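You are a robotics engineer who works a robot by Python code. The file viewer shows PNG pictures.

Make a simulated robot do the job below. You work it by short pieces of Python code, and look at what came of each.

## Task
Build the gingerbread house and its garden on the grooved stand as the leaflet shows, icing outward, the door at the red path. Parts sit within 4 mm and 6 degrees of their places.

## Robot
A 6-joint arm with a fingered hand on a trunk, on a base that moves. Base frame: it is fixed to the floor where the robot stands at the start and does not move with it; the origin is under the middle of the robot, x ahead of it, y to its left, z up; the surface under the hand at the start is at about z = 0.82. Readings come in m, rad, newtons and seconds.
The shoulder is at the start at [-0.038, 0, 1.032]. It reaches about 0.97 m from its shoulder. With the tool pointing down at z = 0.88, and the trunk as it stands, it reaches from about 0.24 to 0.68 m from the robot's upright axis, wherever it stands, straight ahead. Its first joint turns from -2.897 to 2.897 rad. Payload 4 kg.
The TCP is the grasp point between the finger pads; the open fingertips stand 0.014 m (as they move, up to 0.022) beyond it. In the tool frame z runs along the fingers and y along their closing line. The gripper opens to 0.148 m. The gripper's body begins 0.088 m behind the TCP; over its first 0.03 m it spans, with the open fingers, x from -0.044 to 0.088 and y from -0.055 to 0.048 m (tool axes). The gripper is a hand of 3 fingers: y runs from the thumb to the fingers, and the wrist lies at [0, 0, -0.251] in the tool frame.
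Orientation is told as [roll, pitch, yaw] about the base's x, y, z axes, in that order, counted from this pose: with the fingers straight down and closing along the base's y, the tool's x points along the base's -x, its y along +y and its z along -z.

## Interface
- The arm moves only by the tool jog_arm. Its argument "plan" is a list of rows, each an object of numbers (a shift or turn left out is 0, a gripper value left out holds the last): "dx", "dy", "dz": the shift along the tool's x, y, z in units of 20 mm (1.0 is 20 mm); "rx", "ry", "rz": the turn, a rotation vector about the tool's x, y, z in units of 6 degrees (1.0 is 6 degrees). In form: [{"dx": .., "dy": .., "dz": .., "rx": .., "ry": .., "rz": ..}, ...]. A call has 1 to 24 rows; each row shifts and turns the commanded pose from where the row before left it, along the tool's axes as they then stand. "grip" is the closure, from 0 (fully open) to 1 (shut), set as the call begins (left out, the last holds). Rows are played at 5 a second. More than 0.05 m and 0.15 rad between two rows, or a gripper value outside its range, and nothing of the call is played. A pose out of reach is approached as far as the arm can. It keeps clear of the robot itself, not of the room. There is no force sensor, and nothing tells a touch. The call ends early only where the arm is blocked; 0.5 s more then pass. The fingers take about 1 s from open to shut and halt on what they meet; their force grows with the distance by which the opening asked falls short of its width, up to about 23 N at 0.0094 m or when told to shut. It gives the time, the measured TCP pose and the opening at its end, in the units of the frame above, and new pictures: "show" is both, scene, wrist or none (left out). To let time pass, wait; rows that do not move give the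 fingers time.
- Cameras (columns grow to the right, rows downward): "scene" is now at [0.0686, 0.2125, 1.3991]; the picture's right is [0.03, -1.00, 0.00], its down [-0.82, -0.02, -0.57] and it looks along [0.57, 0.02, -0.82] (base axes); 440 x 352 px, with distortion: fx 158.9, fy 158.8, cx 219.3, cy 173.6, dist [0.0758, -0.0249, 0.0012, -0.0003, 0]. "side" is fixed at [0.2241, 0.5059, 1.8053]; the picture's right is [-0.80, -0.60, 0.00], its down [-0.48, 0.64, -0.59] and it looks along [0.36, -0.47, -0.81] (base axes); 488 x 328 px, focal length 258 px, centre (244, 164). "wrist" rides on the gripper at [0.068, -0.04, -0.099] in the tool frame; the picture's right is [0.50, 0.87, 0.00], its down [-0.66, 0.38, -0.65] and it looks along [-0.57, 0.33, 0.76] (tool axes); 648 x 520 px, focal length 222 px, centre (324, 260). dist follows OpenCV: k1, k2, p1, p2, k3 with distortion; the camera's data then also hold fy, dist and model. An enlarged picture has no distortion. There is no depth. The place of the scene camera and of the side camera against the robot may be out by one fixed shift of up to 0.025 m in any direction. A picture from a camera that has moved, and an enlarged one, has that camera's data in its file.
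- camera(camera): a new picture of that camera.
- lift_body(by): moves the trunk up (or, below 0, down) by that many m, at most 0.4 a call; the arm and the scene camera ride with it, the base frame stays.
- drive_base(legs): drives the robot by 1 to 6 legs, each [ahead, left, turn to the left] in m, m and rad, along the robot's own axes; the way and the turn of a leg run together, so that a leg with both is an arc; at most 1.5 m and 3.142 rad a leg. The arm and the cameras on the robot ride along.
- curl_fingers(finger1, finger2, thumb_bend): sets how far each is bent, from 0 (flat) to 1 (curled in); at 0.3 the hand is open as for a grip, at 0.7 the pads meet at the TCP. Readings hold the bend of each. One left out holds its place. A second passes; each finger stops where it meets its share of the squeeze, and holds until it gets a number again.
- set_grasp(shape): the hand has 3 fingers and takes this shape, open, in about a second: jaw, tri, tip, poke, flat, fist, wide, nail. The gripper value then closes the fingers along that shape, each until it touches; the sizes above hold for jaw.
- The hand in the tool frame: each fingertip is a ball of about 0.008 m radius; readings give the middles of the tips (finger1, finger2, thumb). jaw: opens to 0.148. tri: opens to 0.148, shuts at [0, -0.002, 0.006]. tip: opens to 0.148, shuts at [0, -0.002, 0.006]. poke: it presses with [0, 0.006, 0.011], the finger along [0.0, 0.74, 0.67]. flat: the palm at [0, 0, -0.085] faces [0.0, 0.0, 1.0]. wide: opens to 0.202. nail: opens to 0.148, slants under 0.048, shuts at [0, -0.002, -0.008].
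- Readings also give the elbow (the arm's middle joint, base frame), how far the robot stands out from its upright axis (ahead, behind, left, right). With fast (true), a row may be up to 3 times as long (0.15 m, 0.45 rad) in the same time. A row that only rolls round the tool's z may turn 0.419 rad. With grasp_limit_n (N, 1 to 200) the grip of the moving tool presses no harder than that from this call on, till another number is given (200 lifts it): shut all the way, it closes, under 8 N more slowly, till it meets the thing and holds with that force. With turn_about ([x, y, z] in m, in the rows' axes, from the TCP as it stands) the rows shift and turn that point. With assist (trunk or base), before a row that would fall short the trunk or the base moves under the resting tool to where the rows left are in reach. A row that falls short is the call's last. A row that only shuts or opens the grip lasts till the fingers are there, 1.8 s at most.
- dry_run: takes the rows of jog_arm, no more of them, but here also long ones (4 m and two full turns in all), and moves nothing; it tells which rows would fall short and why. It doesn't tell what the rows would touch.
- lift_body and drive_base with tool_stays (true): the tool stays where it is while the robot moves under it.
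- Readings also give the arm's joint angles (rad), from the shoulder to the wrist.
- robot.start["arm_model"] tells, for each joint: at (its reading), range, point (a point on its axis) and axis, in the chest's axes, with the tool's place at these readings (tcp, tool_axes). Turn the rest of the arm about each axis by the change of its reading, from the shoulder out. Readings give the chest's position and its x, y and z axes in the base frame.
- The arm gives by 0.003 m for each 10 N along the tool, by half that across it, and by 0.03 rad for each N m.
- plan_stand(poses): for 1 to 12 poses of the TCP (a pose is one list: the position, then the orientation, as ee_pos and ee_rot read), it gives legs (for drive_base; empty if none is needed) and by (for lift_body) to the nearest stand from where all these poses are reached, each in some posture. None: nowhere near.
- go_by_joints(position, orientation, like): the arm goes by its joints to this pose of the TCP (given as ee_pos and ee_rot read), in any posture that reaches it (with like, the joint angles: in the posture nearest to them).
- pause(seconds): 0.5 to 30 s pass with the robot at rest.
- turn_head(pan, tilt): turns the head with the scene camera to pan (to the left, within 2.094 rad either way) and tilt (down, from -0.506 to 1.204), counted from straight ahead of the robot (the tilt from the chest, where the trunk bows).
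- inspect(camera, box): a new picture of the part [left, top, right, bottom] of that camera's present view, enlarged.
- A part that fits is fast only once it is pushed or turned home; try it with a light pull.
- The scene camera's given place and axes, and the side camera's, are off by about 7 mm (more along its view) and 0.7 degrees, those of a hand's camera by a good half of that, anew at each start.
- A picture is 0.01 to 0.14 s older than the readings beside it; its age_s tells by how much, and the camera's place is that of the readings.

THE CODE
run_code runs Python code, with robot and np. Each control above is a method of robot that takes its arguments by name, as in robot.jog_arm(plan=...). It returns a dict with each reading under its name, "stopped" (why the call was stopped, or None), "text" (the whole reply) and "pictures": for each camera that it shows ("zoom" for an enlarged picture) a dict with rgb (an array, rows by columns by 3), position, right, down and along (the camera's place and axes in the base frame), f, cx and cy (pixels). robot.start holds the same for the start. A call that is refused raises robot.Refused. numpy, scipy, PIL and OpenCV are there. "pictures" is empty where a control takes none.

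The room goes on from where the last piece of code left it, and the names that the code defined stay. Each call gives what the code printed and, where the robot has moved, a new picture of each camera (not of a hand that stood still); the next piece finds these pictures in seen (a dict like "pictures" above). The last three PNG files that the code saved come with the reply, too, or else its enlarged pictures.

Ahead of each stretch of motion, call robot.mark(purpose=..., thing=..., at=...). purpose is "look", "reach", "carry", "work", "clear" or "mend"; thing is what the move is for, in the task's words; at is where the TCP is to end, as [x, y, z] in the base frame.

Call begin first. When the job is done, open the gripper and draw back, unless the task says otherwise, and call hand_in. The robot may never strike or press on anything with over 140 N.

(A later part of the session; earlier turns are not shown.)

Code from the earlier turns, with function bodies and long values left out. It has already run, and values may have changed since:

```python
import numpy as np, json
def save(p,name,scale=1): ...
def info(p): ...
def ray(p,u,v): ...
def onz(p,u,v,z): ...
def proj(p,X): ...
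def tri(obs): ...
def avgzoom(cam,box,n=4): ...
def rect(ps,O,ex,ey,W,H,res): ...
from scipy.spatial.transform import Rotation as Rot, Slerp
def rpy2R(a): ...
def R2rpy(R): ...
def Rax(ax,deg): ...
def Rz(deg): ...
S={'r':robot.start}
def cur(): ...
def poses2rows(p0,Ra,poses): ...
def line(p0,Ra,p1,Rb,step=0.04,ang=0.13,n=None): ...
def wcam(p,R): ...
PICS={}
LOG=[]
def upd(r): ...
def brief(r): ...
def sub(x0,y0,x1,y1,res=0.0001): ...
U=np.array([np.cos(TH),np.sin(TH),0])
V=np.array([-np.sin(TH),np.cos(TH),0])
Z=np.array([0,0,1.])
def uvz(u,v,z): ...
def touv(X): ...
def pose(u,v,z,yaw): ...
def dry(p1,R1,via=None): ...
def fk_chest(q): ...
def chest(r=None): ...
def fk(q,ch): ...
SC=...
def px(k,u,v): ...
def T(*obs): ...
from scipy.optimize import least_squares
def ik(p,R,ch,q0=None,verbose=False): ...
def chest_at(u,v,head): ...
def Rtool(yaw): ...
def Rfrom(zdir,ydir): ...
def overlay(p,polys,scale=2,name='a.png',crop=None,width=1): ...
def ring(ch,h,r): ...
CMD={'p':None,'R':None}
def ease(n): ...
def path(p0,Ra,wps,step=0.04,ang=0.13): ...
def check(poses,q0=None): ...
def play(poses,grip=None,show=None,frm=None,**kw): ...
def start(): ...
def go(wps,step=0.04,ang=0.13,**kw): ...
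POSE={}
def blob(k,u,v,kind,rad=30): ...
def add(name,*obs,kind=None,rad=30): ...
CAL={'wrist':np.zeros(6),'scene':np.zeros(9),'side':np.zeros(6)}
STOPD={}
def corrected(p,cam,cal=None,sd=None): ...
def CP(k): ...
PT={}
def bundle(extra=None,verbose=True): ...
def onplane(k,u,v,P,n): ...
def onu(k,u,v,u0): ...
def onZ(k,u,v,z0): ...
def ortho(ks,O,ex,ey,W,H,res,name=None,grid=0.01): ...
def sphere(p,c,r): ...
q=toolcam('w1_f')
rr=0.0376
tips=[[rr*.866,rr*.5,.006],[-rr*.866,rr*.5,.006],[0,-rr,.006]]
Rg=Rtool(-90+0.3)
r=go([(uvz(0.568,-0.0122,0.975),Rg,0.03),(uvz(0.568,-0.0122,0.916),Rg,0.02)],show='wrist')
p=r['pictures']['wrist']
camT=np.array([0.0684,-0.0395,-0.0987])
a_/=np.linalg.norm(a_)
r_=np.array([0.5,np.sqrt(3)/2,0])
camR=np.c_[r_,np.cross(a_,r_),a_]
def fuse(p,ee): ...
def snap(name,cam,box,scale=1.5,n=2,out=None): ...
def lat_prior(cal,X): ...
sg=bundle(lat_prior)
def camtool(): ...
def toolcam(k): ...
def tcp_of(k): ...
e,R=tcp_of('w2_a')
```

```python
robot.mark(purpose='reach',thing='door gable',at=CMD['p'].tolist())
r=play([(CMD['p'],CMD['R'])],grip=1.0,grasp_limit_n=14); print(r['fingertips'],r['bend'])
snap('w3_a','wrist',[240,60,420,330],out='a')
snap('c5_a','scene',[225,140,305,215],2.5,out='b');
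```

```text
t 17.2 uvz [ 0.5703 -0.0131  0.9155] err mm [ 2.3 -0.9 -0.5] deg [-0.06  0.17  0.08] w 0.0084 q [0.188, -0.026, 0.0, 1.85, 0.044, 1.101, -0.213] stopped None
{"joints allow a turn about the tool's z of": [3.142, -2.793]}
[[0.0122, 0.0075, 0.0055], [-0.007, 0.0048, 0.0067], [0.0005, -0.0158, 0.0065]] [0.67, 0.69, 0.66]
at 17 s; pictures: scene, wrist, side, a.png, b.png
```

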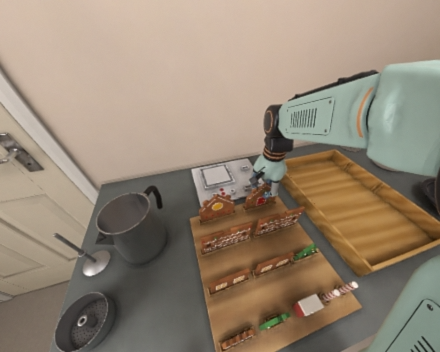

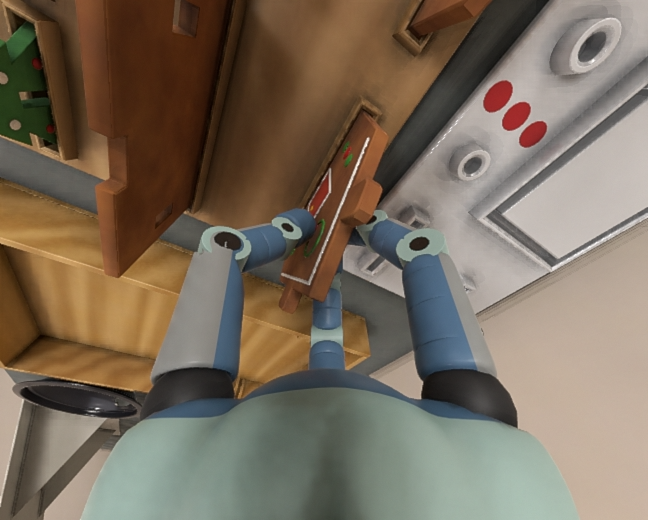

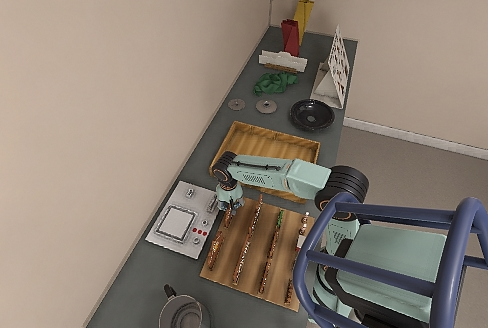

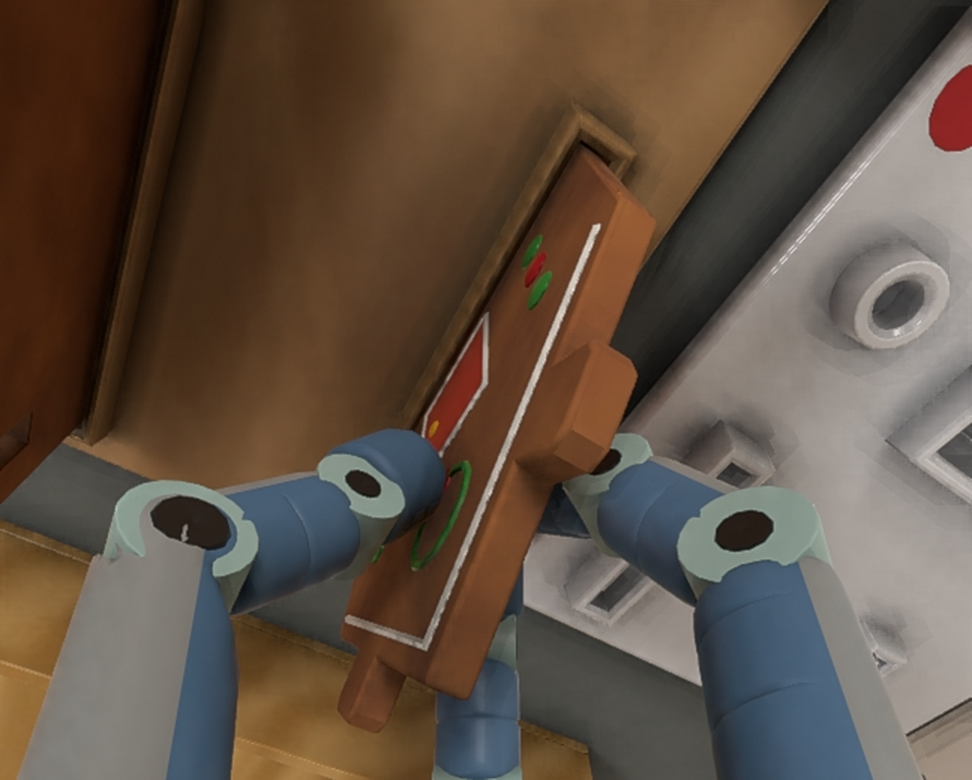

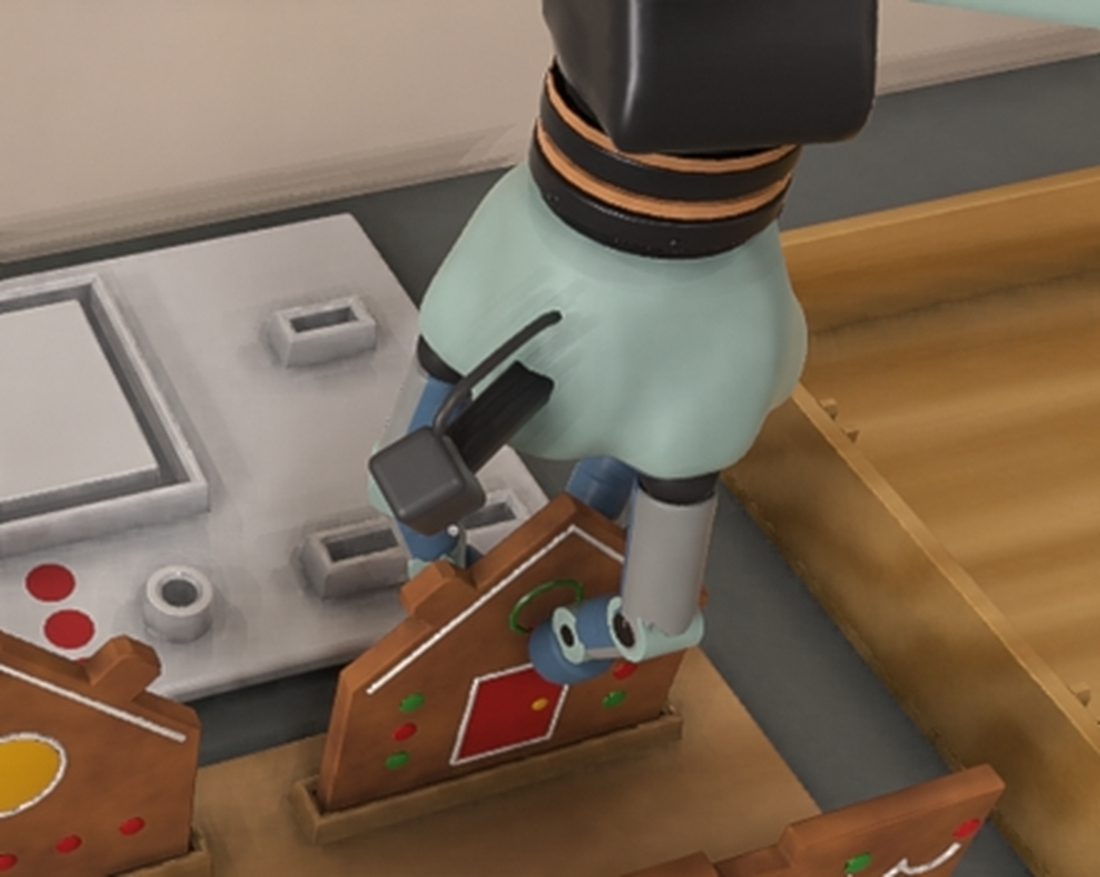

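```python
# part frame of a plate: x to the right (seen from the iced side), y into the plate (iced face at y=0), z up
dO=(PT['d_redL']+PT['d_redR'])/2; ex=(PT['d_redR']+PT['d_gRU']+PT['d_gRL']-PT['d_redL']-PT['d_gLU']-PT['d_gLL']); ex/=np.linalg.norm(ex)
ez=PT['d_icing_apex']-dO; ez-=ex*(ez@ex); ez/=np.linalg.norm(ez); Rd=np.c_[ex,np.cross(ez,ex),ez]
apexZ=PT['d_icing_apex'][2]+0.007
dO=dO+ez*(apexZ-dO[2])+Rd[:,1]*0.0005      # origin: apex on the iced face
MD={n:Rd.T@(PT[n]-dO) for n in PT if n.startswith('d_')}
for n in MD: print(n,(MD[n]*1000).round(1))
def fitpose(model,obs,t0,R0_,camf=None,prior=None,verbose=True):
    """obs: list of (pic,name or xyz,u,v)"""
    camf=camf or CP
    cams={k:camf(k) for k in {o[0] for o in obs}}
    def f(x,rep=False):
        R=Rot.from_rotvec(x[3:]).as_matrix()@R0_; res=[]
        for k,n,u,v in obs:
            X=model[n] if isinstance(n,str) else np.array(n)
            res.append(proj(cams[k],t0+x[:3]+R@X)[0]-px(k,u,v))
        if rep: print('res',[round(float(np.linalg.norm(e)),1) for e in res])
        res=np.ravel(res)
        if prior is not None: res=np.r_[res,x/np.array(prior)]
        return res
    o=least_squares(f,np.zeros(6),x_scale=1e-3,loss='soft_l1',f_scale=1.5)
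    if verbose: f(o.x,True); print('sd',(np.sqrt(np.diag(np.linalg.inv(o.jac.T@o.jac)))*np.r_[[1000]*3,[57.3]*3]).round(2))
    return t0+o.x[:3],Rot.from_rotvec(o.x[3:]).as_matrix()@R0_
def B(k,n,u,v,kind,rad=30): return (k,n,*blob(k,u,v,kind,rad))
RP=np.c_[-V,U,Z]     # a plate that faces the robot
def show_pose(t,R,ref=RP): print('uvz',touv(t),'rot about u,v,z',touv(np.degrees(Rot.from_matrix(R@ref.T).as_rotvec())).round(2))
show_pose(dO,Rd)
ob=[('w3_a','d_icing_apex',426,645),B('w3_a','d_redL',535,269,'red'),B('w3_a','d_gLU',540,290,'green'),B('w3_a','d_gLL',532,250,'green'),B('w3_a','d_knob',433,429,'yellow',14),('w3_a','d_TL',486,381),('w3_a','d_BL',486,316),
 ('c5_a','d_icing_apex',574,529),B('c5_a','d_redL',405,731,'red'),B('c5_a','d_gLU',412,703,'green'),B('c5_a','d_gRL',613,698,'green')]
STOPD[('wrist',POSE['w3_a']['stop'])]=np.zeros(6)
PICS['w3_a'].update({k:CP('w2_a')[k] for k in ()})
def camsame(k):
    src={'w3_a':'w2_a','c5_a':'c4_a'}[k]; q=dict(PICS[k]); c=CP(src); q.update({a:c[a] for a in ('position','right','down','along')}); return q
t,R=fitpose(MD,ob,dO,Rd,camsame); show_pose(t,R)
e,Rh=tcp_of('w2_a'); print('in tool',Rh.T@(t-e),(Rh.T@R).round(3))
tips=np.array(S['r']['fingertips']); print('tips in plate frame',((e+tips@Rh.T)-t)@R*1000)
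```

```text
d_icing_apex [-0.2 -0.5 -7. ]
d_knob [  8.7  -0.8 -92.7]
d_redL [-37.9  -0.5 -87.9]
d_redR [ 37.9  -0.5 -87.9]
d_gLU [-38.   -0.6 -72.7]
d_gLL [ -38.1   -0.6 -102.7]
d_gRU [ 37.7  -0.6 -72.8]
d_gRL [  37.6   -0.6 -102.7]
d_TL [-17.4  -0.5 -70. ]
d_TR [ 16.6  -0.4 -70.1]
d_BL [ -17.2   -0.5 -113.3]
d_BR [  17.    -0.9 -112.9]
uvz [ 0.5611 -0.0116  0.9533] rot about u,v,z [-0.02 -0.04  0.33]
res [0.2, 0.4, 0.1, 0.2, 0.5, 0.8, 0.4, 1.2, 0.2, 0.3, 0.6]
sd [0.51 0.51 0.64 0.3  0.26 0.41]
uvz [ 0.5583 -0.0111  0.9528] rot about u,v,z [-0.06 -1.31  0.16]
in tool [ 0.0023 -0.0107 -0.0378] [[-1.    -0.002 -0.002]
 [-0.002  1.    -0.026]
 [ 0.002 -0.026 -1.   ]]
tips in plate frame [[ -9.8636  17.0226 -43.7382]
 [  9.3438  14.3322 -44.8369]
 [  1.886   -6.271  -44.1031]]
at 17 s; pictures: none, as the robot has not moved
```

```python
robot.mark(purpose='mend',thing='grip on the door gable',at=CMD['p'].tolist())
r=upd(robot.curl_fingers(finger1=0.645,finger2=0.645,thumb_bend=0.75)); print(r['text'])
snap('w4_a','wrist',[240,60,420,330],out='a');
```

```text
t: 18.1
ee_pos: [0.5465, 0.1639, 0.9155]
ee_rot: [-0.003, -0.001, -1.25]
gripper_width: 0.0165
shape: fingers
bend: [0.6, 0.61, 0.68]
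fingertips: [[0.0244, 0.0095, 0.0079], [-0.02, 0.0104, 0.0091], [0.0002, -0.0111, 0.0058]]
joint angles: [0.188, -0.026, 0.0, 1.85, 0.044, 1.1, -0.213]
elbow: [0.2222, 0.1293, 1.2912]
trunk travel left (down, up): [-0.083, 0.234]
robot x, y, heading: [0.1465, 0.1101, 0.307]
stands out: [0.45, 0.317, 0.355, 0.26]
chest position: [0.0875, 0.0905, 0.9371]
chest axes: [[0.9285, 0.2968, -0.2233], [-0.3045, 0.9525, 0.0], [0.2127, 0.068, 0.9748]]
head pan, tilt: [-0.302, 0.749]
at 18 s; pictures: scene, wrist, side, a.png
```

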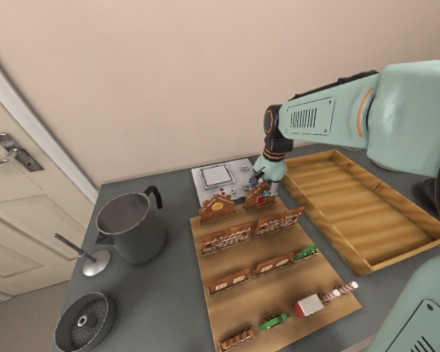

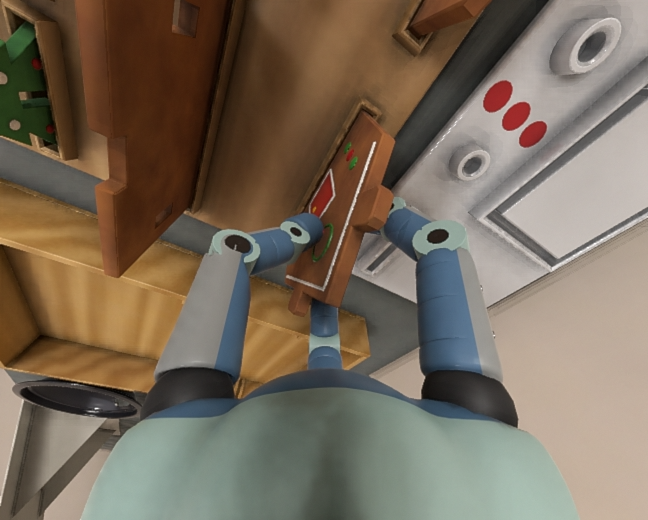

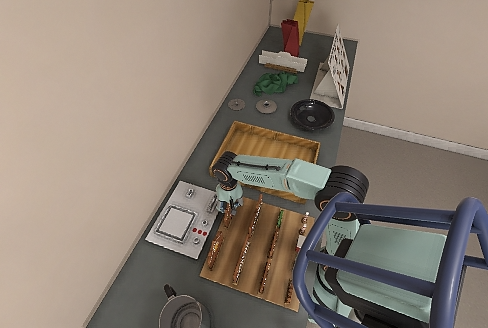

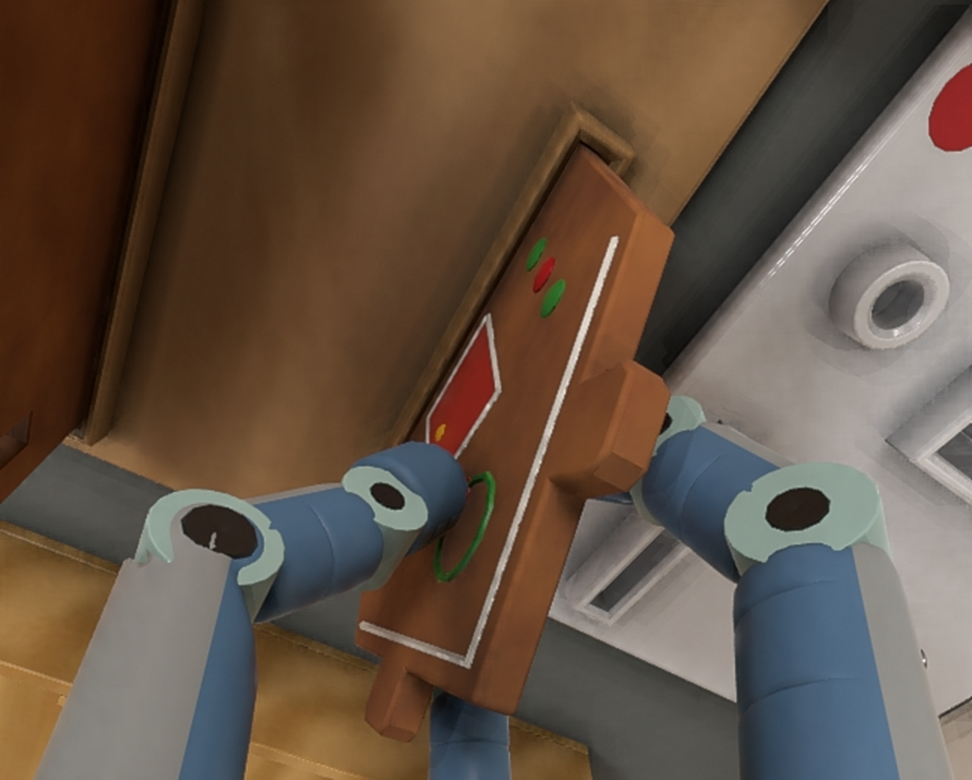

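```python
robot.mark(purpose='carry',thing='door gable',at=uvz(0.7045,0.097,0.918).tolist())
p,R=CMD['p'],CMD['R']
r=go([(p+Z*0.02,R,0.008),(p+Z*0.045,R,0.025)]); print(r['fingertips'],r['bend'])
snap('w5_a','wrist',[240,60,420,330],out='a')
snap('c6_a','scene',[225,130,305,205],2.5,out='b');
```

```text
t 19.5 uvz [ 0.5673 -0.0136  0.9605] err mm [-0.7 -1.4 -0.5] deg [-0.06  0.17  0.08] w 0.0173 q [0.194, -0.065, 0.0, 1.763, 0.042, 1.225, -0.213] stopped None
{"joints allow a turn about the tool's z of": [3.142, -2.793]}
[[0.0246, 0.0104, 0.0083], [-0.0211, 0.0099, 0.0094], [-0.0006, -0.0102, 0.005]] [0.59, 0.6, 0.68]
at 20 s; pictures: scene, wrist, side, a.png, b.png
```

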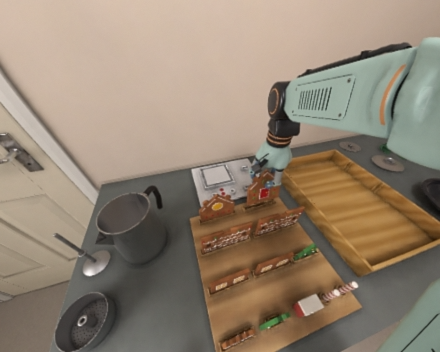

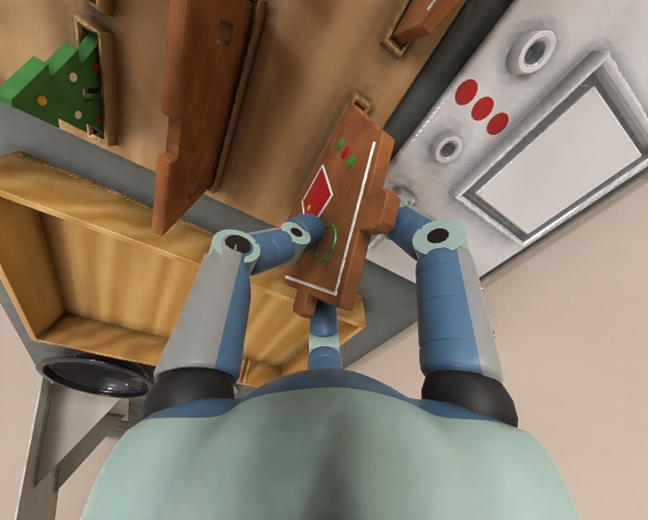

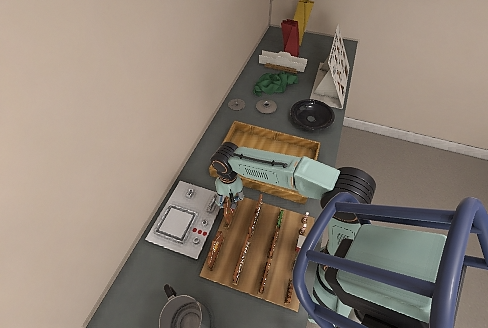

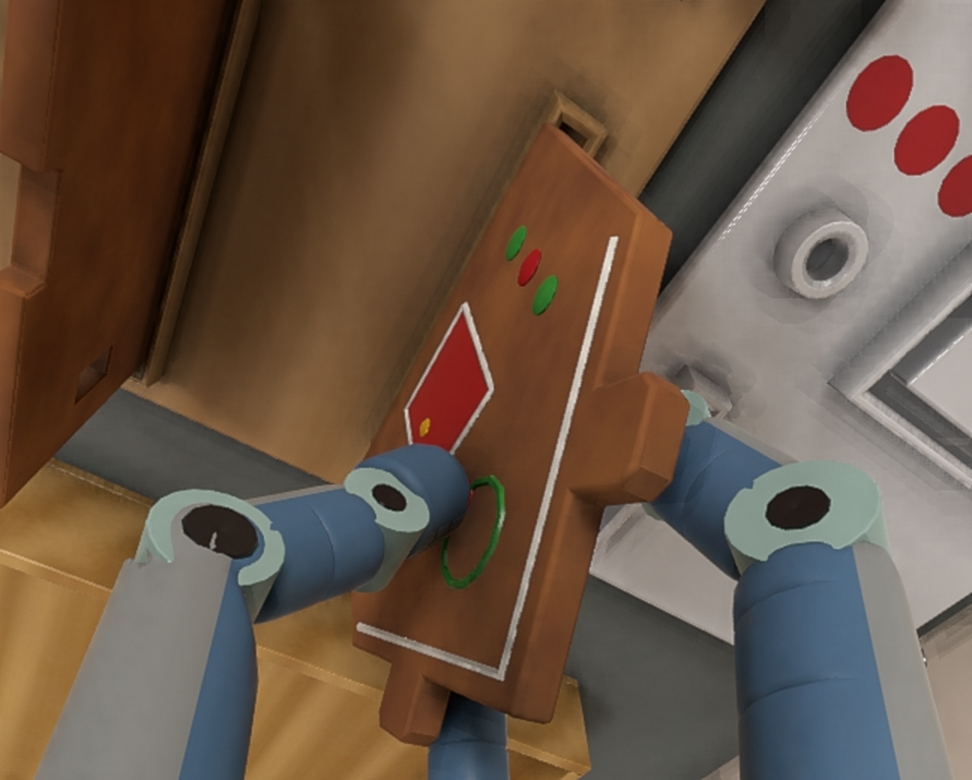

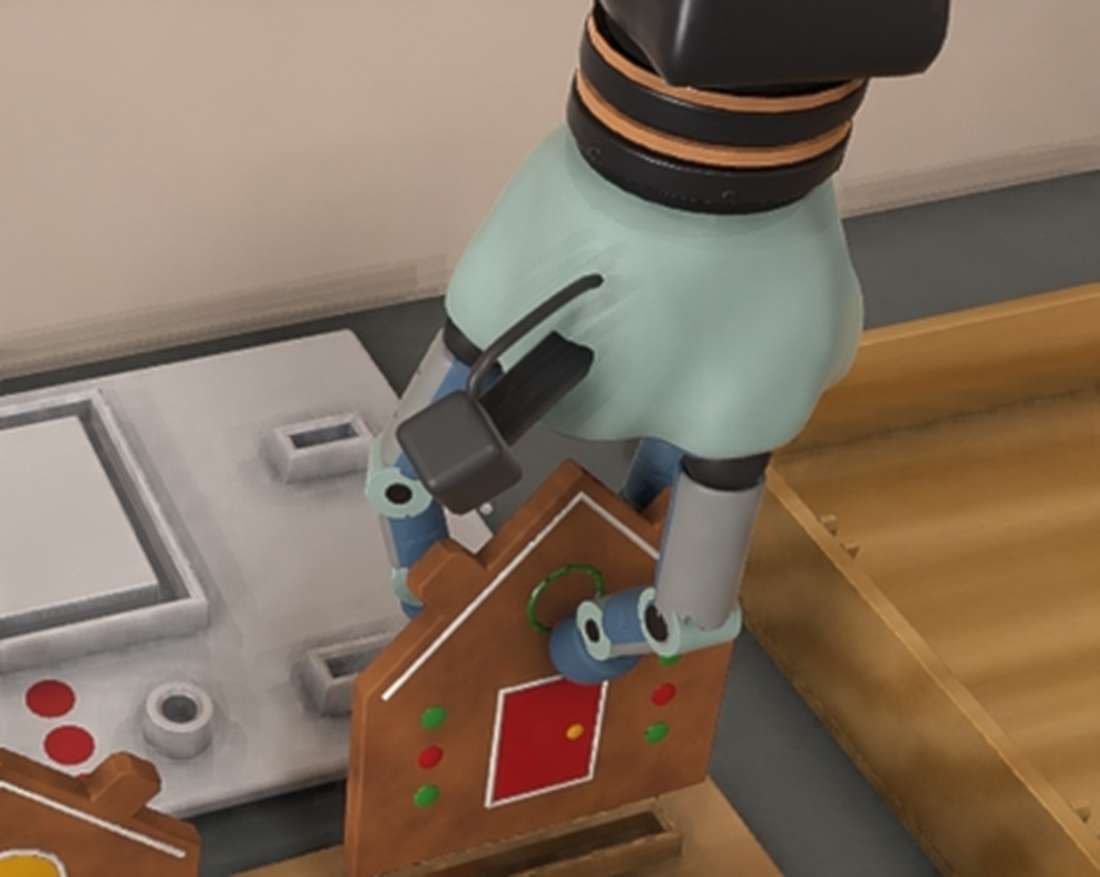

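```python
def world_from_stop(k): return CP(k)
# static marks in these two pictures fix the cameras
add('red2',('w5_a',926,140),kind='red',rad=55); add('red3',('w5_a',880,93),kind='red',rad=55); add('sockR',('w5_a',829,257),('c6_a',179,707))
add('red1',('c6_a',50,698),kind='red',rad=45); add('red2',('c6_a',69,745),kind='red',rad=45); add('treeslot',('c6_a',323,435)); add('in_FR',('c6_a',158,585),('w5_a',910,392)); add('in_BR',('c6_a',79,415))
sg=bundle(lat_prior,False)
ob=[('w5_a','d_icing_apex',500,676),B('w5_a','d_redL',530,267,'red'),B('w5_a','d_gLU',545,295,'green'),B('w5_a','d_gLL',516,243,'green'),B('w5_a','d_knob',425,427,'yellow',14),('w5_a','d_TL',492,387),('w5_a','d_BL',465,305),('w5_a','d_BR',407,411),
 ('c6_a','d_icing_apex',581,495),B('c6_a','d_redL',430,756,'red'),B('c6_a','d_gLU',433,717,'green'),B('c6_a','d_gLL',427,795,'green'),B('c6_a','d_gRL',656,733,'green'),B('c6_a','d_redR',664,693,'red'),B('c6_a','d_knob',574,732,'yellow',14),('c6_a','d_BL',489,805)]
t,R=fitpose(MD,ob,dO+Z*.045,Rd); show_pose(t,R)
e,Rh=tcp_of('w5_a'); print(touv(e),'in tool',Rh.T@(t-e),(Rh.T@R).round(3))
t1,R1=fitpose(MD,ob[:8],dO+Z*.045,Rd); show_pose(t1,R1)
for k,u,v in [('w5_a',546,122),('w5_a',536,130),('w5_a',553,126),('c6_a',705,785),('w5_a',361,589)]: print(k,(R.T@(onplane(k,u,v,t,R[:,1])-t)*1000).round(1))
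HOLD=(Rh.T@(t-e),Rh.T@R)
ortho(['w5_a','c6_a'],t-R[:,0]*0.07+R[:,2]*0.005,R[:,0],-R[:,2],0.14,0.15,0.000125,'a');
ortho(['w5_a'],t-R[:,0]*0.07+R[:,2]*0.005,R[:,0],-R[:,2],0.14,0.15,0.000125,'b');
```

```text
wrist [-1.5 -0.7  0.1 -0.7 -1.7  1. ] +- [0.5 2.4 2.4 2.1 2.  2.4]
scene [ -0.7   0.7  -5.3 -12.6  -0.4   1.4   2.9   1.   10.5] side [-2.7  3.3 -0.3  5.2  5.5 -0.7]
res [0.6, 0.6, 0.4, 0.5, 0.6, 0.9, 0.5, 1.3, 1.1, 0.6, 0.8, 0.4, 0.4, 0.4, 0.5, 0.6]
sd [0.51 0.37 0.5  0.23 0.27 0.35]
uvz [ 0.5714 -0.0104  0.9987] rot about u,v,z [-0.22  9.03  0.29]
[ 0.5677 -0.0133  0.96  ] in tool [ 0.0028  0.0036 -0.0387] [[-1.    -0.     0.002]
 [ 0.     0.988  0.155]
 [-0.002  0.155 -0.988]]
res [0.2, 0.3, 0.3, 0.4, 0.5, 0.8, 0.1, 0.8]
sd [0.61 0.46 0.66 0.27 0.32 0.42]
uvz [ 0.5718 -0.0111  0.9978] rot about u,v,z [0.07 9.2  0.38]
w5_a [ -59.2   -0.  -128.7]
w5_a [ -56.6   -0.  -132.9]
w5_a [ -59.6    0.  -122.2]
c6_a [  60.3    0.  -131.8]
w5_a [ 52.4   0.  -74.2]
at 20 s; pictures: a.png, b.png
```

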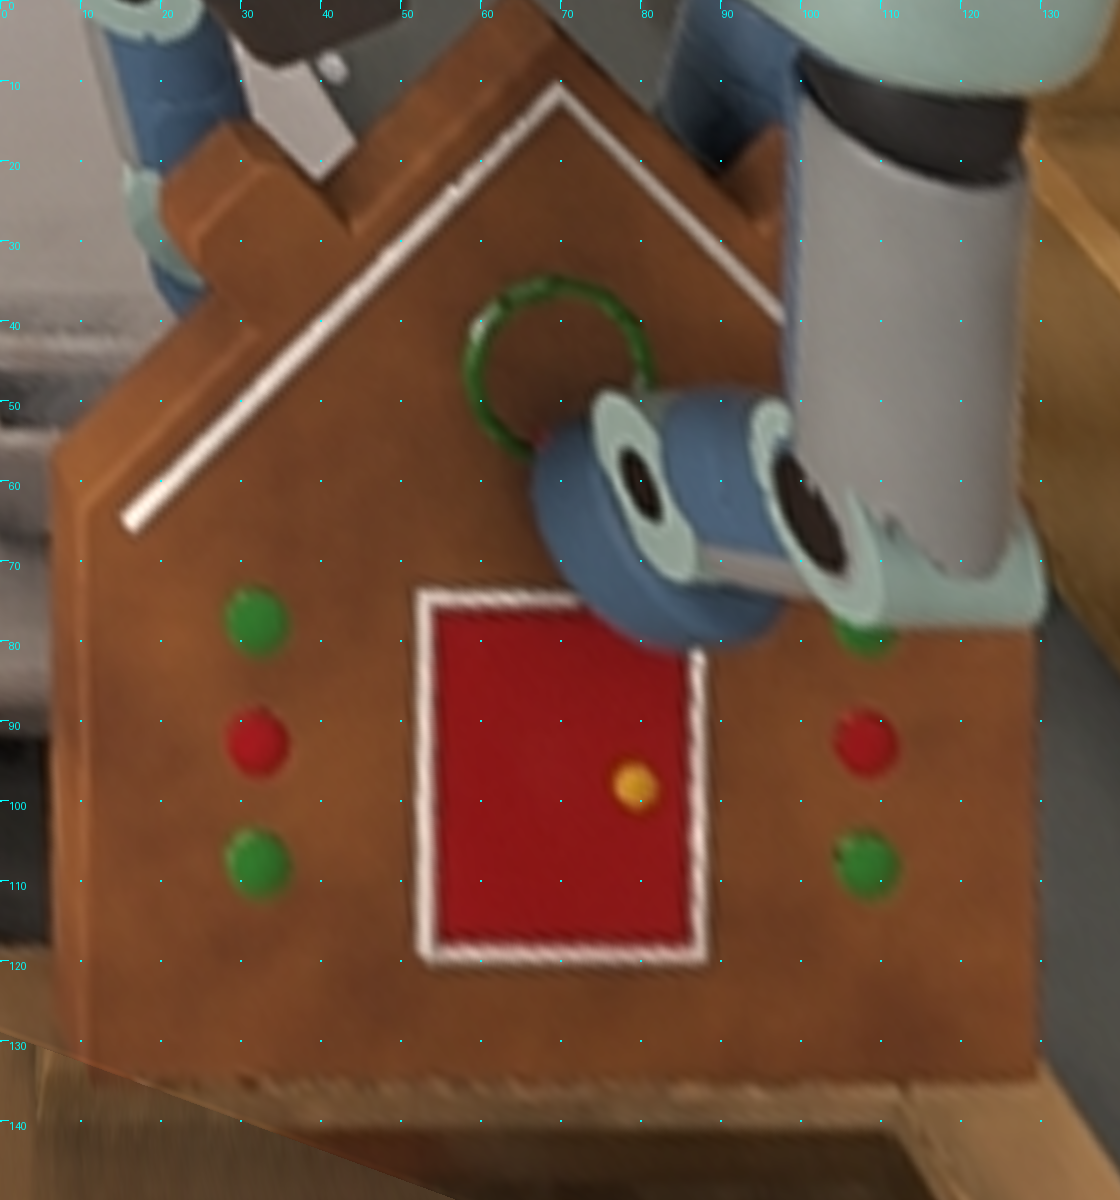

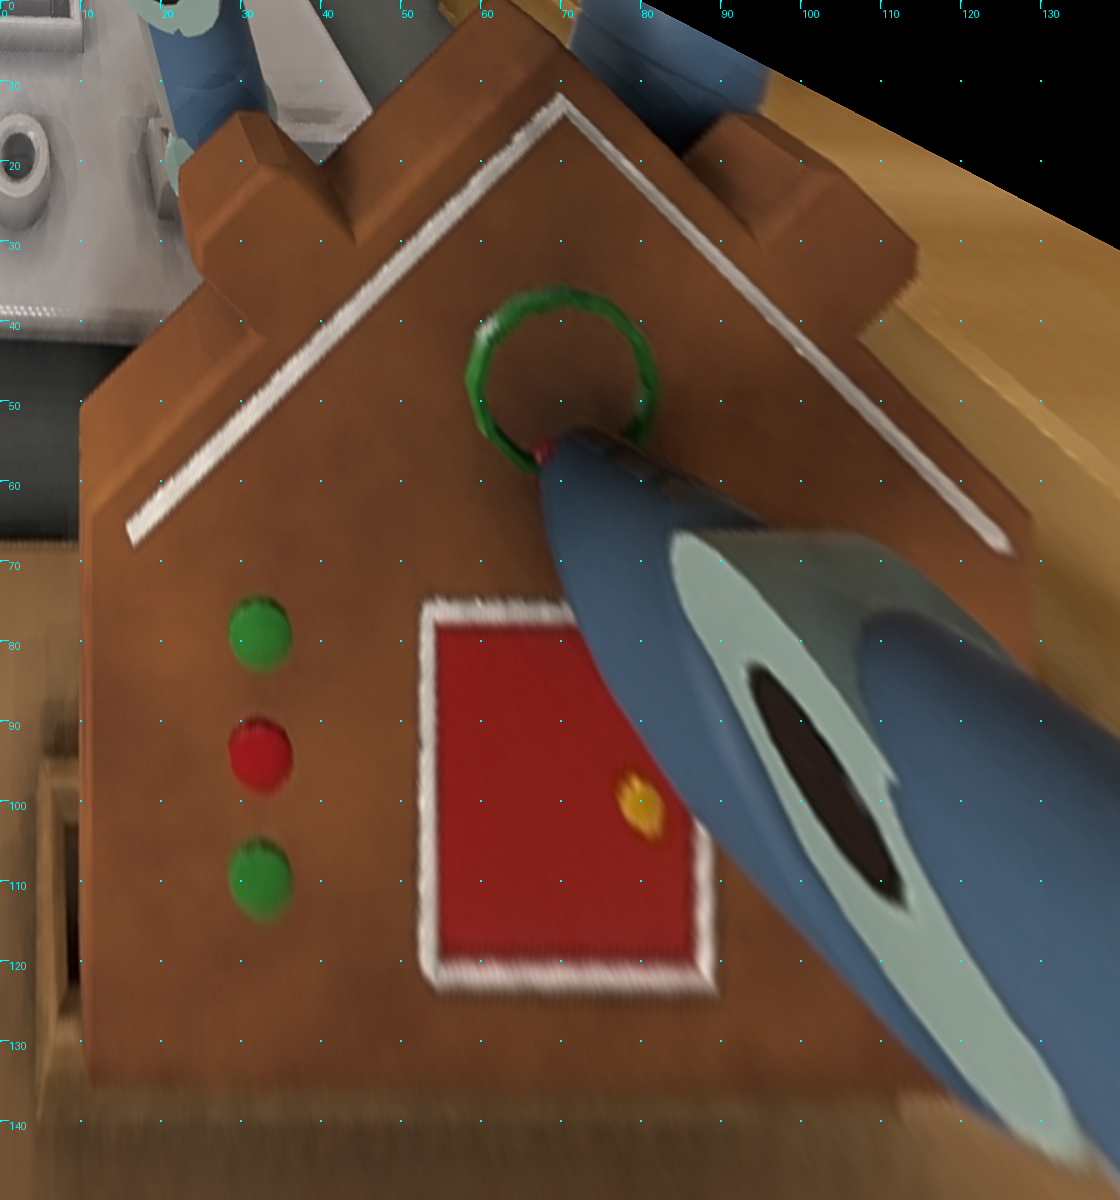

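```python
HC=np.mean([PT[n] for n in('in_FL','in_FR','in_BL','in_BR')],0); print(touv(HC))
SY=-0.95
Us,Vs=Rz(SY)@U,Rz(SY)@V
ZF=0.826; ZR=0.840
def st(du,dv,z): return np.array([HC[0],HC[1],0])+du*Us+dv*Vs+z*Z
RS=np.c_[-Vs,Us,Z]
def tool_for(hold,pm,P,Rp):
    """tool pose that puts the part's point pm at P with the part's axes Rp"""
    Rt=Rp@hold[1].T; return P-Rt@(hold[0]+hold[1]@np.array(pm)),Rt
HOLD=(HOLD[0],HOLD[1])
gb=np.array([0,0.004,-0.130])
p1,R1=tool_for(HOLD,gb,st(-0.0546,0,0.862),RS); p2,R2=tool_for(HOLD,gb,st(-0.0546,0,0.847),RS)
print(touv(p2))
poses=path(*start(),[(p1,R1,0.03),(p2,R2,0.008)]); print(len(poses),check(poses))
robot.mark(purpose='carry',thing='door gable',at=(p2-Z*0.021).tolist())
r=play(poses,show='wrist')
snap('w6_a','wrist',[250,60,430,330],out='a')
snap('w6_b','wrist',[290,70,420,174],out='b')
snap('c7_a','scene',[192,140,262,200],2.5,out='c');
```

```text
[0.7591 0.0986 0.8402]
[0.7029 0.0968 0.9382]
8 {'err': np.float64(0.0), 'qmin': array([-0.09, -0.03,  0.  ,  1.45, -0.04,  1.1 , -0.15]), 'qmax': array([0.14, 0.19, 0.  , 1.72, 0.04, 1.2 , 0.11]), 'qend': array([-0.09,  0.19,  0.  ,  1.48, -0.04,  1.1 ,  0.11])}
t 21.5 uvz [0.7043 0.0955 0.937 ] err mm [ 1.4 -1.3 -1.2] deg [-0.23  0.19 -0.05] w 0.0174 q [-0.089, 0.194, 0.0, 1.471, -0.042, 1.103, 0.113] stopped None
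{"joints allow a turn about the tool's z of": [2.793, -2.967]}
at 22 s; pictures: scene, wrist, side, a.png, b.png, c.png
```

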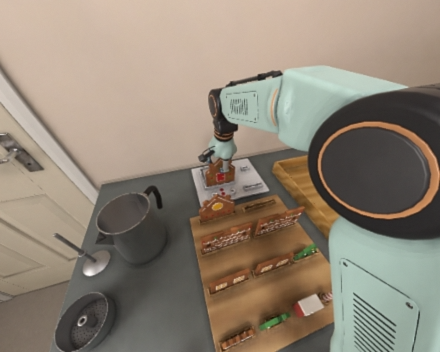

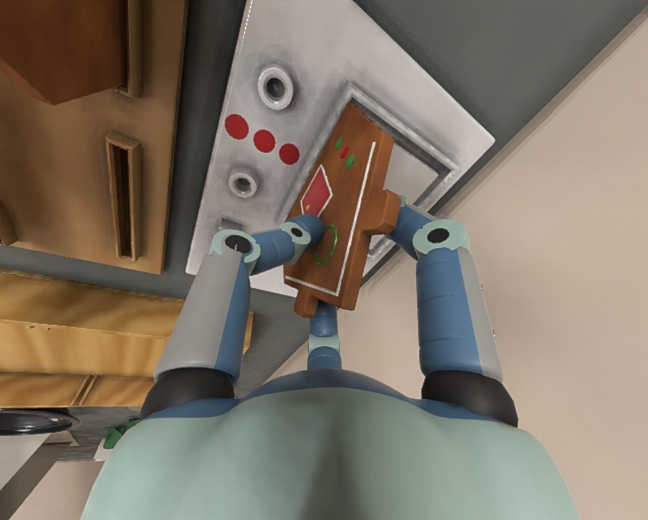

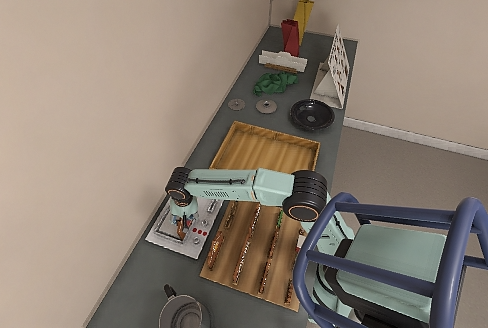

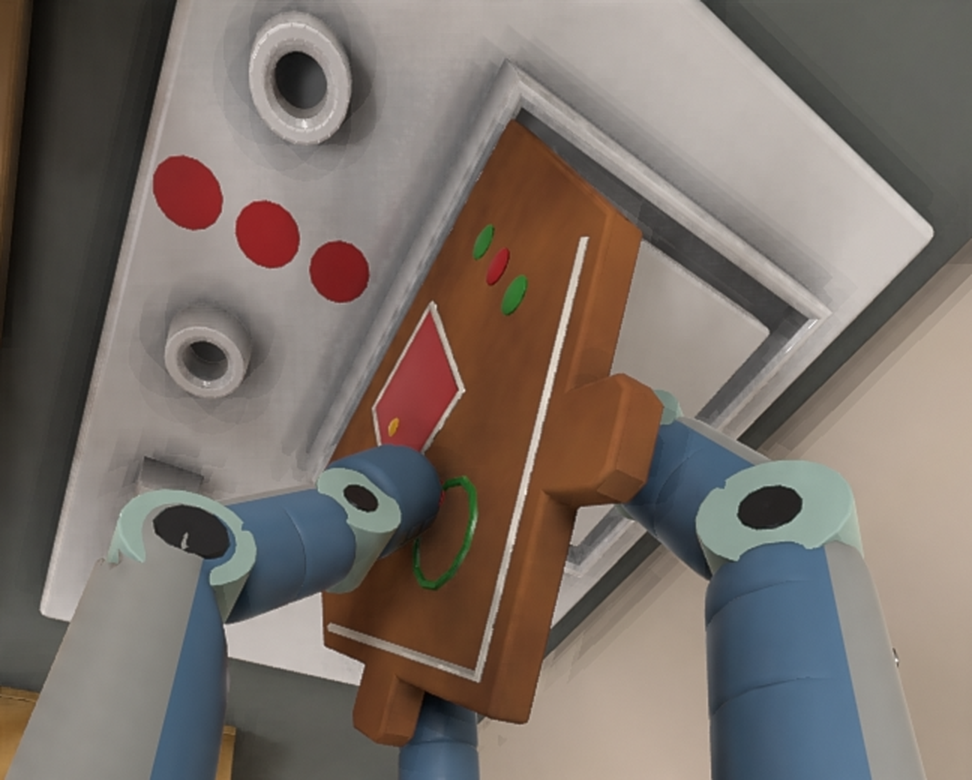

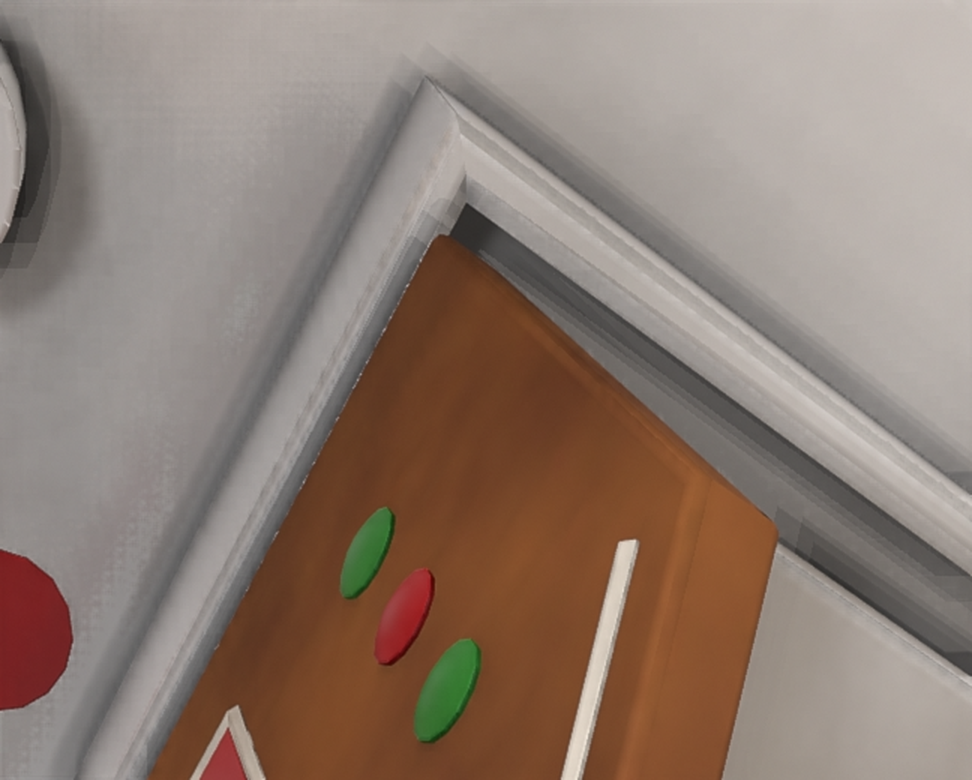

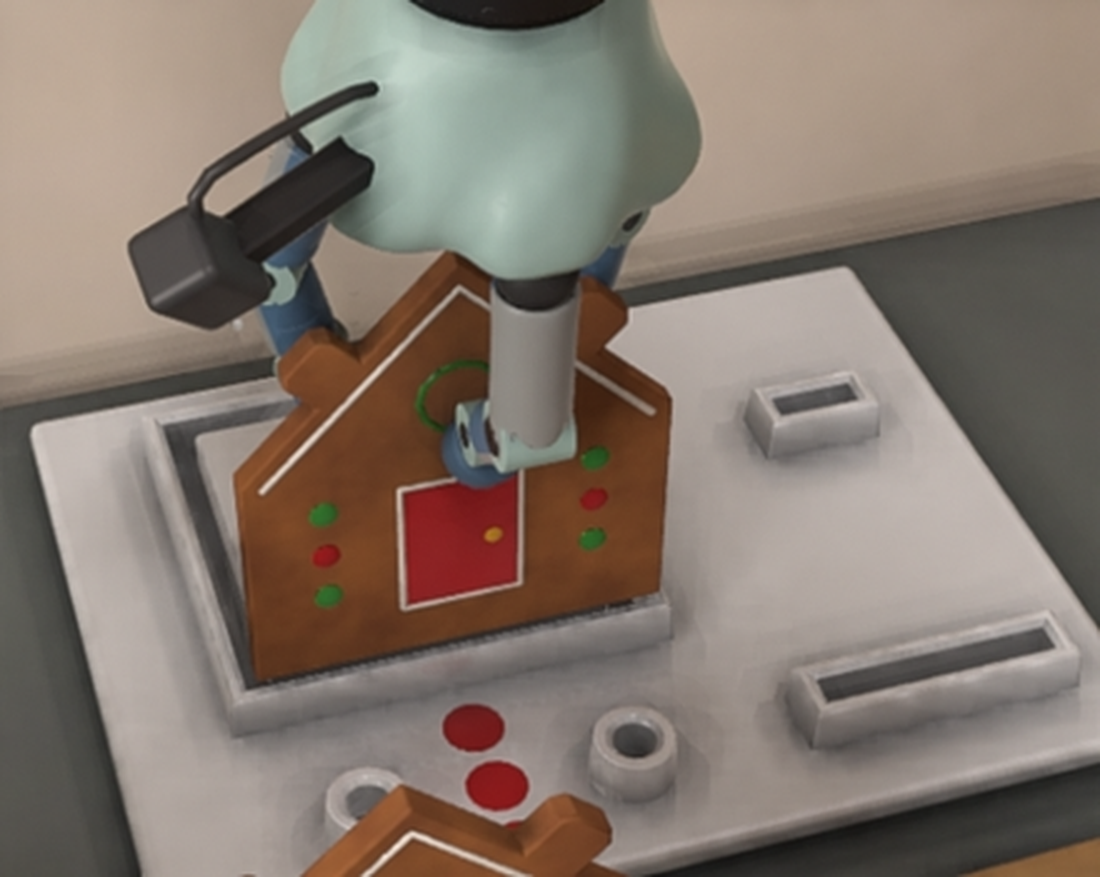

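```python
add('red1',('w6_a',339,271),('c7_a',474,728),kind='red',rad=50); add('red2',('w6_a',267,234),('c7_a',497,785),kind='red',rad=50); add('red3',('w6_a',187,192),kind='red',rad=55)
add('sockR',('w6_a',205,361),('c7_a',634,738)); add('sockL',('w6_a',299,78)); add('treeslot',('c7_a',815,397)); add('in_BL',('w6_a',769,333),('c7_a',196,437))
add('fslot',('c7_a',936,662),('s_a',162,186),('w1_a',703,610))
sg=bundle(lat_prior,True)
HC=np.mean([PT[n] for n in('in_FL','in_FR','in_BL','in_BR')],0); print(touv(HC))
def tost(X): X=np.array(X)-np.array([HC[0],HC[1],0]); return np.stack([X@Us,X@Vs,X@Z],-1)
for n in ['in_FL','in_FR','in_BL','in_BR','red1','red2','red3','sockR','sockL','treeslot','fslot']: print('%-16s'%n,tost(PT[n]))
ob=[('w6_a','d_icing_apex',477,677),B('w6_a','d_redL',498,266,'red'),B('w6_a','d_gLU',514,295,'green'),B('w6_a','d_gLL',484,242,'green'),B('w6_a','d_knob',393,426,'yellow',14),('w6_a','d_TL',462,388),('w6_a','d_BL',432,304),('w6_a','d_BR',374,410),
 ('c7_a','d_icing_apex',460,288),B('c7_a','d_redL',326,555,'red'),B('c7_a','d_gLU',323,514,'green'),B('c7_a','d_gLL',328,596,'green'),B('c7_a','d_gRL',593,538,'green'),B('c7_a','d_gRU',594,457,'green'),B('c7_a','d_redR',594,498,'red'),B('c7_a','d_knob',493,535,'yellow',14),('c7_a','d_BL',404,608),('c7_a','d_BR',521,583)]
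t,R=fitpose(MD,ob,st(-0.0586,0,0.977),RS); show_pose(t,R,RS)
print('bottom',tost([t+R@np.array([x,0.004,-0.130]) for x in(-.06,0,.06)]))
e,Rh=tcp_of('w6_a'); print(touv(e),'in tool',Rh.T@(t-e),(Rh.T@R).round(3))
def rectpoly(du0,du1,dv0,dv1,z): return [st(du0,dv0,z),st(du0,dv1,z),st(du1,dv1,z),st(du1,dv0,z),st(du0,dv0,z)]
polys=[(rectpoly(-.0592,.0592,-.0606,.0606,ZR-0.002),'red'),(rectpoly(-.0632,.0632,-.0646,.0646,ZR),'yellow'),([t+R@np.array(x) for x in [(-.0597,0,-.06),(-.0597,0,-.13),(.0597,0,-.13),(.0597,0,-.06)]],'cyan')]
overlay(CP('w6_b'),polys,1.5,'a.png'); overlay(CP('c7_a'),polys,2.5,'b.png');
```

```text
w0_b rms 0.66 []
c1_a rms 0.49 []
s_a rms 0.9 []
z5 rms 0.64 []
w1_a rms 0.81 [('fslot', 2.5)]
c2_a rms 0.33 []
w2_a rms 0.84 []
c4_a rms 0.42 []
w0_a rms 0.42 []
c1_b rms 0.61 []
s_b rms 0.66 []
w0_c rms 0.61 []
c1_c rms 0.62 []
s_c rms 0.31 []
z4 rms 1.6 [('win_icing_apex', 4.7)]
c3_a rms 0.04 []
c6_a rms 0.6 []
c7_a rms 0.58 []
w1_b rms 0.69 []
w2_b rms 0.53 []
w6_a rms 1.02 []
w5_a rms 2.51 [('in_FR', 4.7)]
wrist [-1.4 -0.6 -1.2 -0.8 -1.5  1.3] +- [0.5 2.3 2.2 2.  1.8 2.2]
scene [  0.    1.   -5.1 -12.6  -1.3   2.9   2.    1.9  12.2] side [-3.2  1.2 -3.4  3.4  6.  -0.1]
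[0.7597 0.0994 0.8407]
in_FL            [-0.0494  0.0506  0.841 ]
in_FR            [-0.0487 -0.0507  0.841 ]
in_BL            [0.0494 0.051  0.8399]
in_BR            [ 0.0488 -0.0509  0.8409]
red1             [-0.0793  0.0001  0.8268]
red2             [-0.1013  0.0002  0.8267]
red3             [-0.1234  0.0001  0.8266]
sockR            [-0.1068 -0.0375  0.8405]
sockL            [-0.1066  0.0386  0.8397]
treeslot         [ 0.0115 -0.1422  0.8386]
fslot            [-0.1061 -0.1275  0.8411]
res [0.1, 0.5, 0.3, 0.7, 0.5, 0.4, 0.3, 0.7, 0.3, 0.6, 0.5, 0.4, 0.1, 0.3, 0.4, 0.1, 0.5, 0.8]
sd [0.52 0.32 0.4  0.2  0.24 0.36]
uvz [0.7029 0.0981 0.9754] rot about u,v,z [ 0.03  1.7  -0.11]
bottom [[-0.0565  0.0578  0.8454]
 [-0.0566 -0.0022  0.8454]
 [-0.0568 -0.0622  0.8454]]
[0.7037 0.0953 0.9366] in tool [ 0.0028  0.005  -0.0385] [[-1.    -0.001 -0.002]
 [-0.001  0.984  0.18 ]
 [ 0.002  0.18  -0.984]]
at 22 s; pictures: a.png, b.png
```

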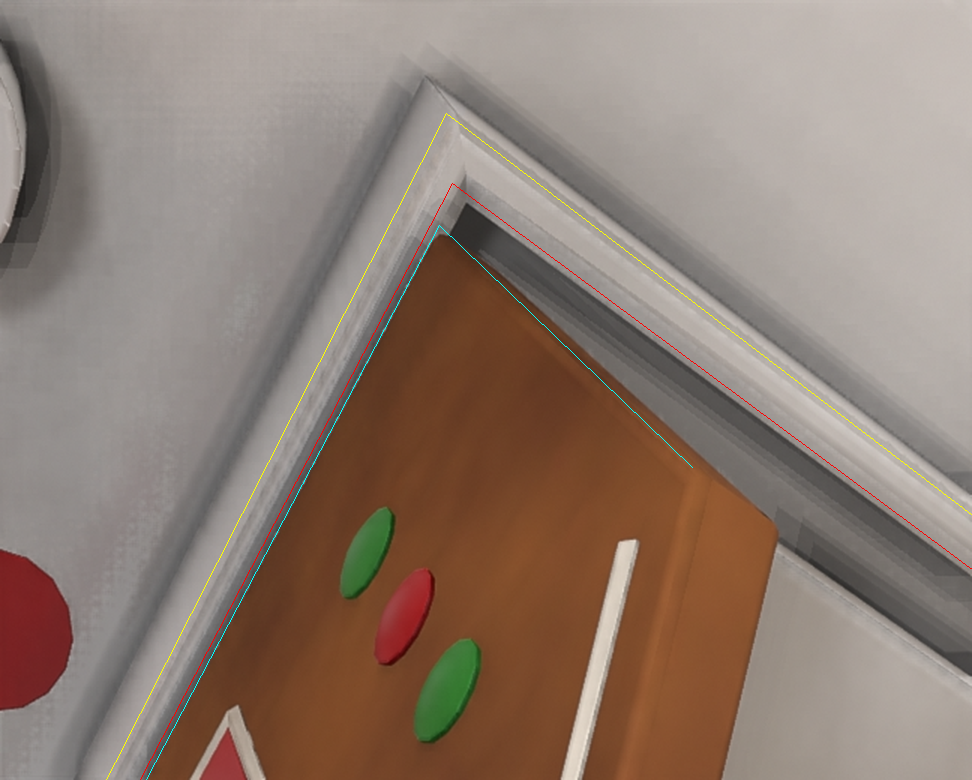

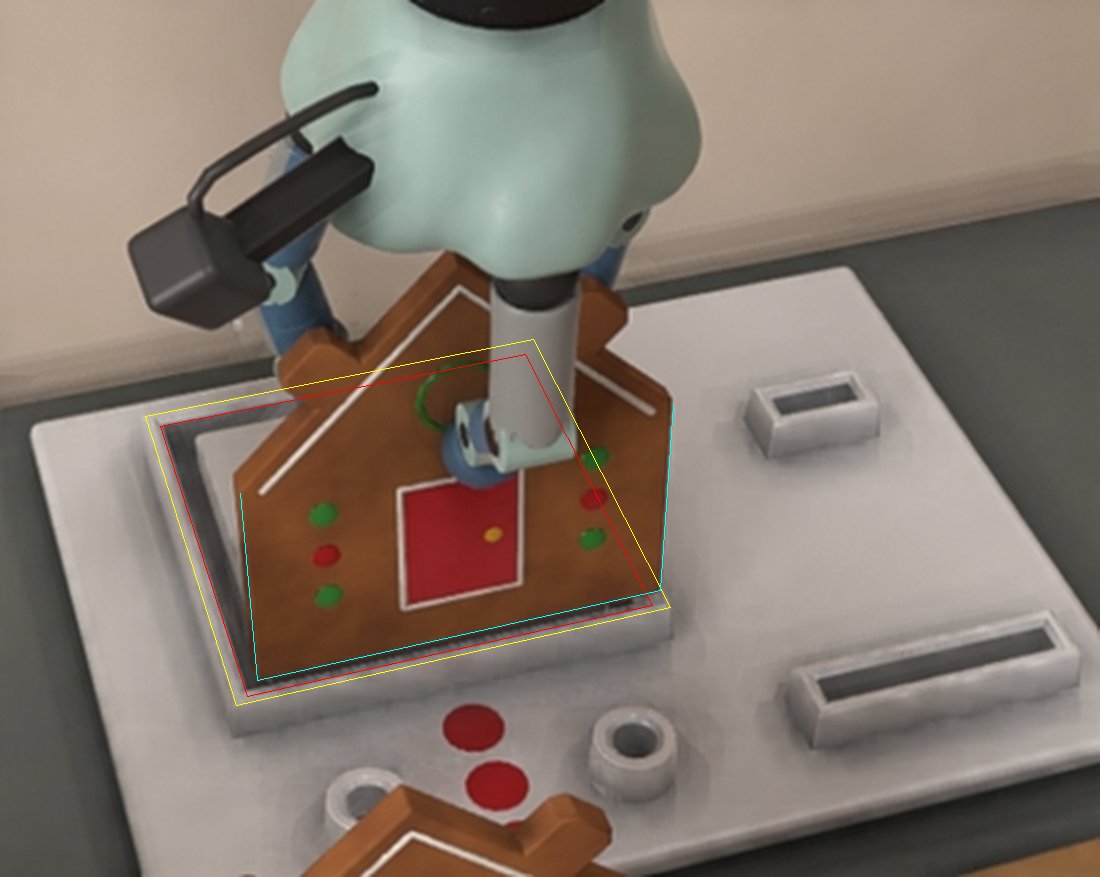

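```python
ZF=0.8265; ZR=0.8405
def correct(t,R,pm,P,Rp):
    """commanded pose that moves the part from (t,R) so that its point pm is at P with axes Rp"""
    dR=Rp@R.T; X=t+R@np.array(pm); return P+dR@(CMD['p']-X),dR@CMD['R']
p1,R1=correct(t,R,gb,st(-0.0543,0,0.8445),RS); p2,_=correct(t,R,gb,st(-0.0543,0,ZF-0.0003),RS)
robot.mark(purpose='carry',thing='door gable',at=p2.tolist())
r=go([(p1,R1,0.002),(p1,R1),(p2,R1,0.004)],show='wrist'); print(r['fingertips'])
snap('w7_a','wrist',[250,60,430,330],out='a')
snap('c8_a','scene',[192,140,262,200],2.5,out='b');
```

```text
t 23.4 uvz [0.7043 0.0983 0.9189] err mm [ 1.8 -0.8 -0. ] deg [-0.28  0.06 -0.17] w 0.0174 q [-0.093, 0.183, 0.0, 1.546, -0.051, 1.005, 0.126] stopped None
{"joints allow a turn about the tool's z of": [2.793, -3.142]}
[[0.0246, 0.0104, 0.0083], [-0.0211, 0.0099, 0.0094], [-0.0006, -0.0102, 0.005]]
at 23 s; pictures: scene, wrist, side, a.png, b.png
```

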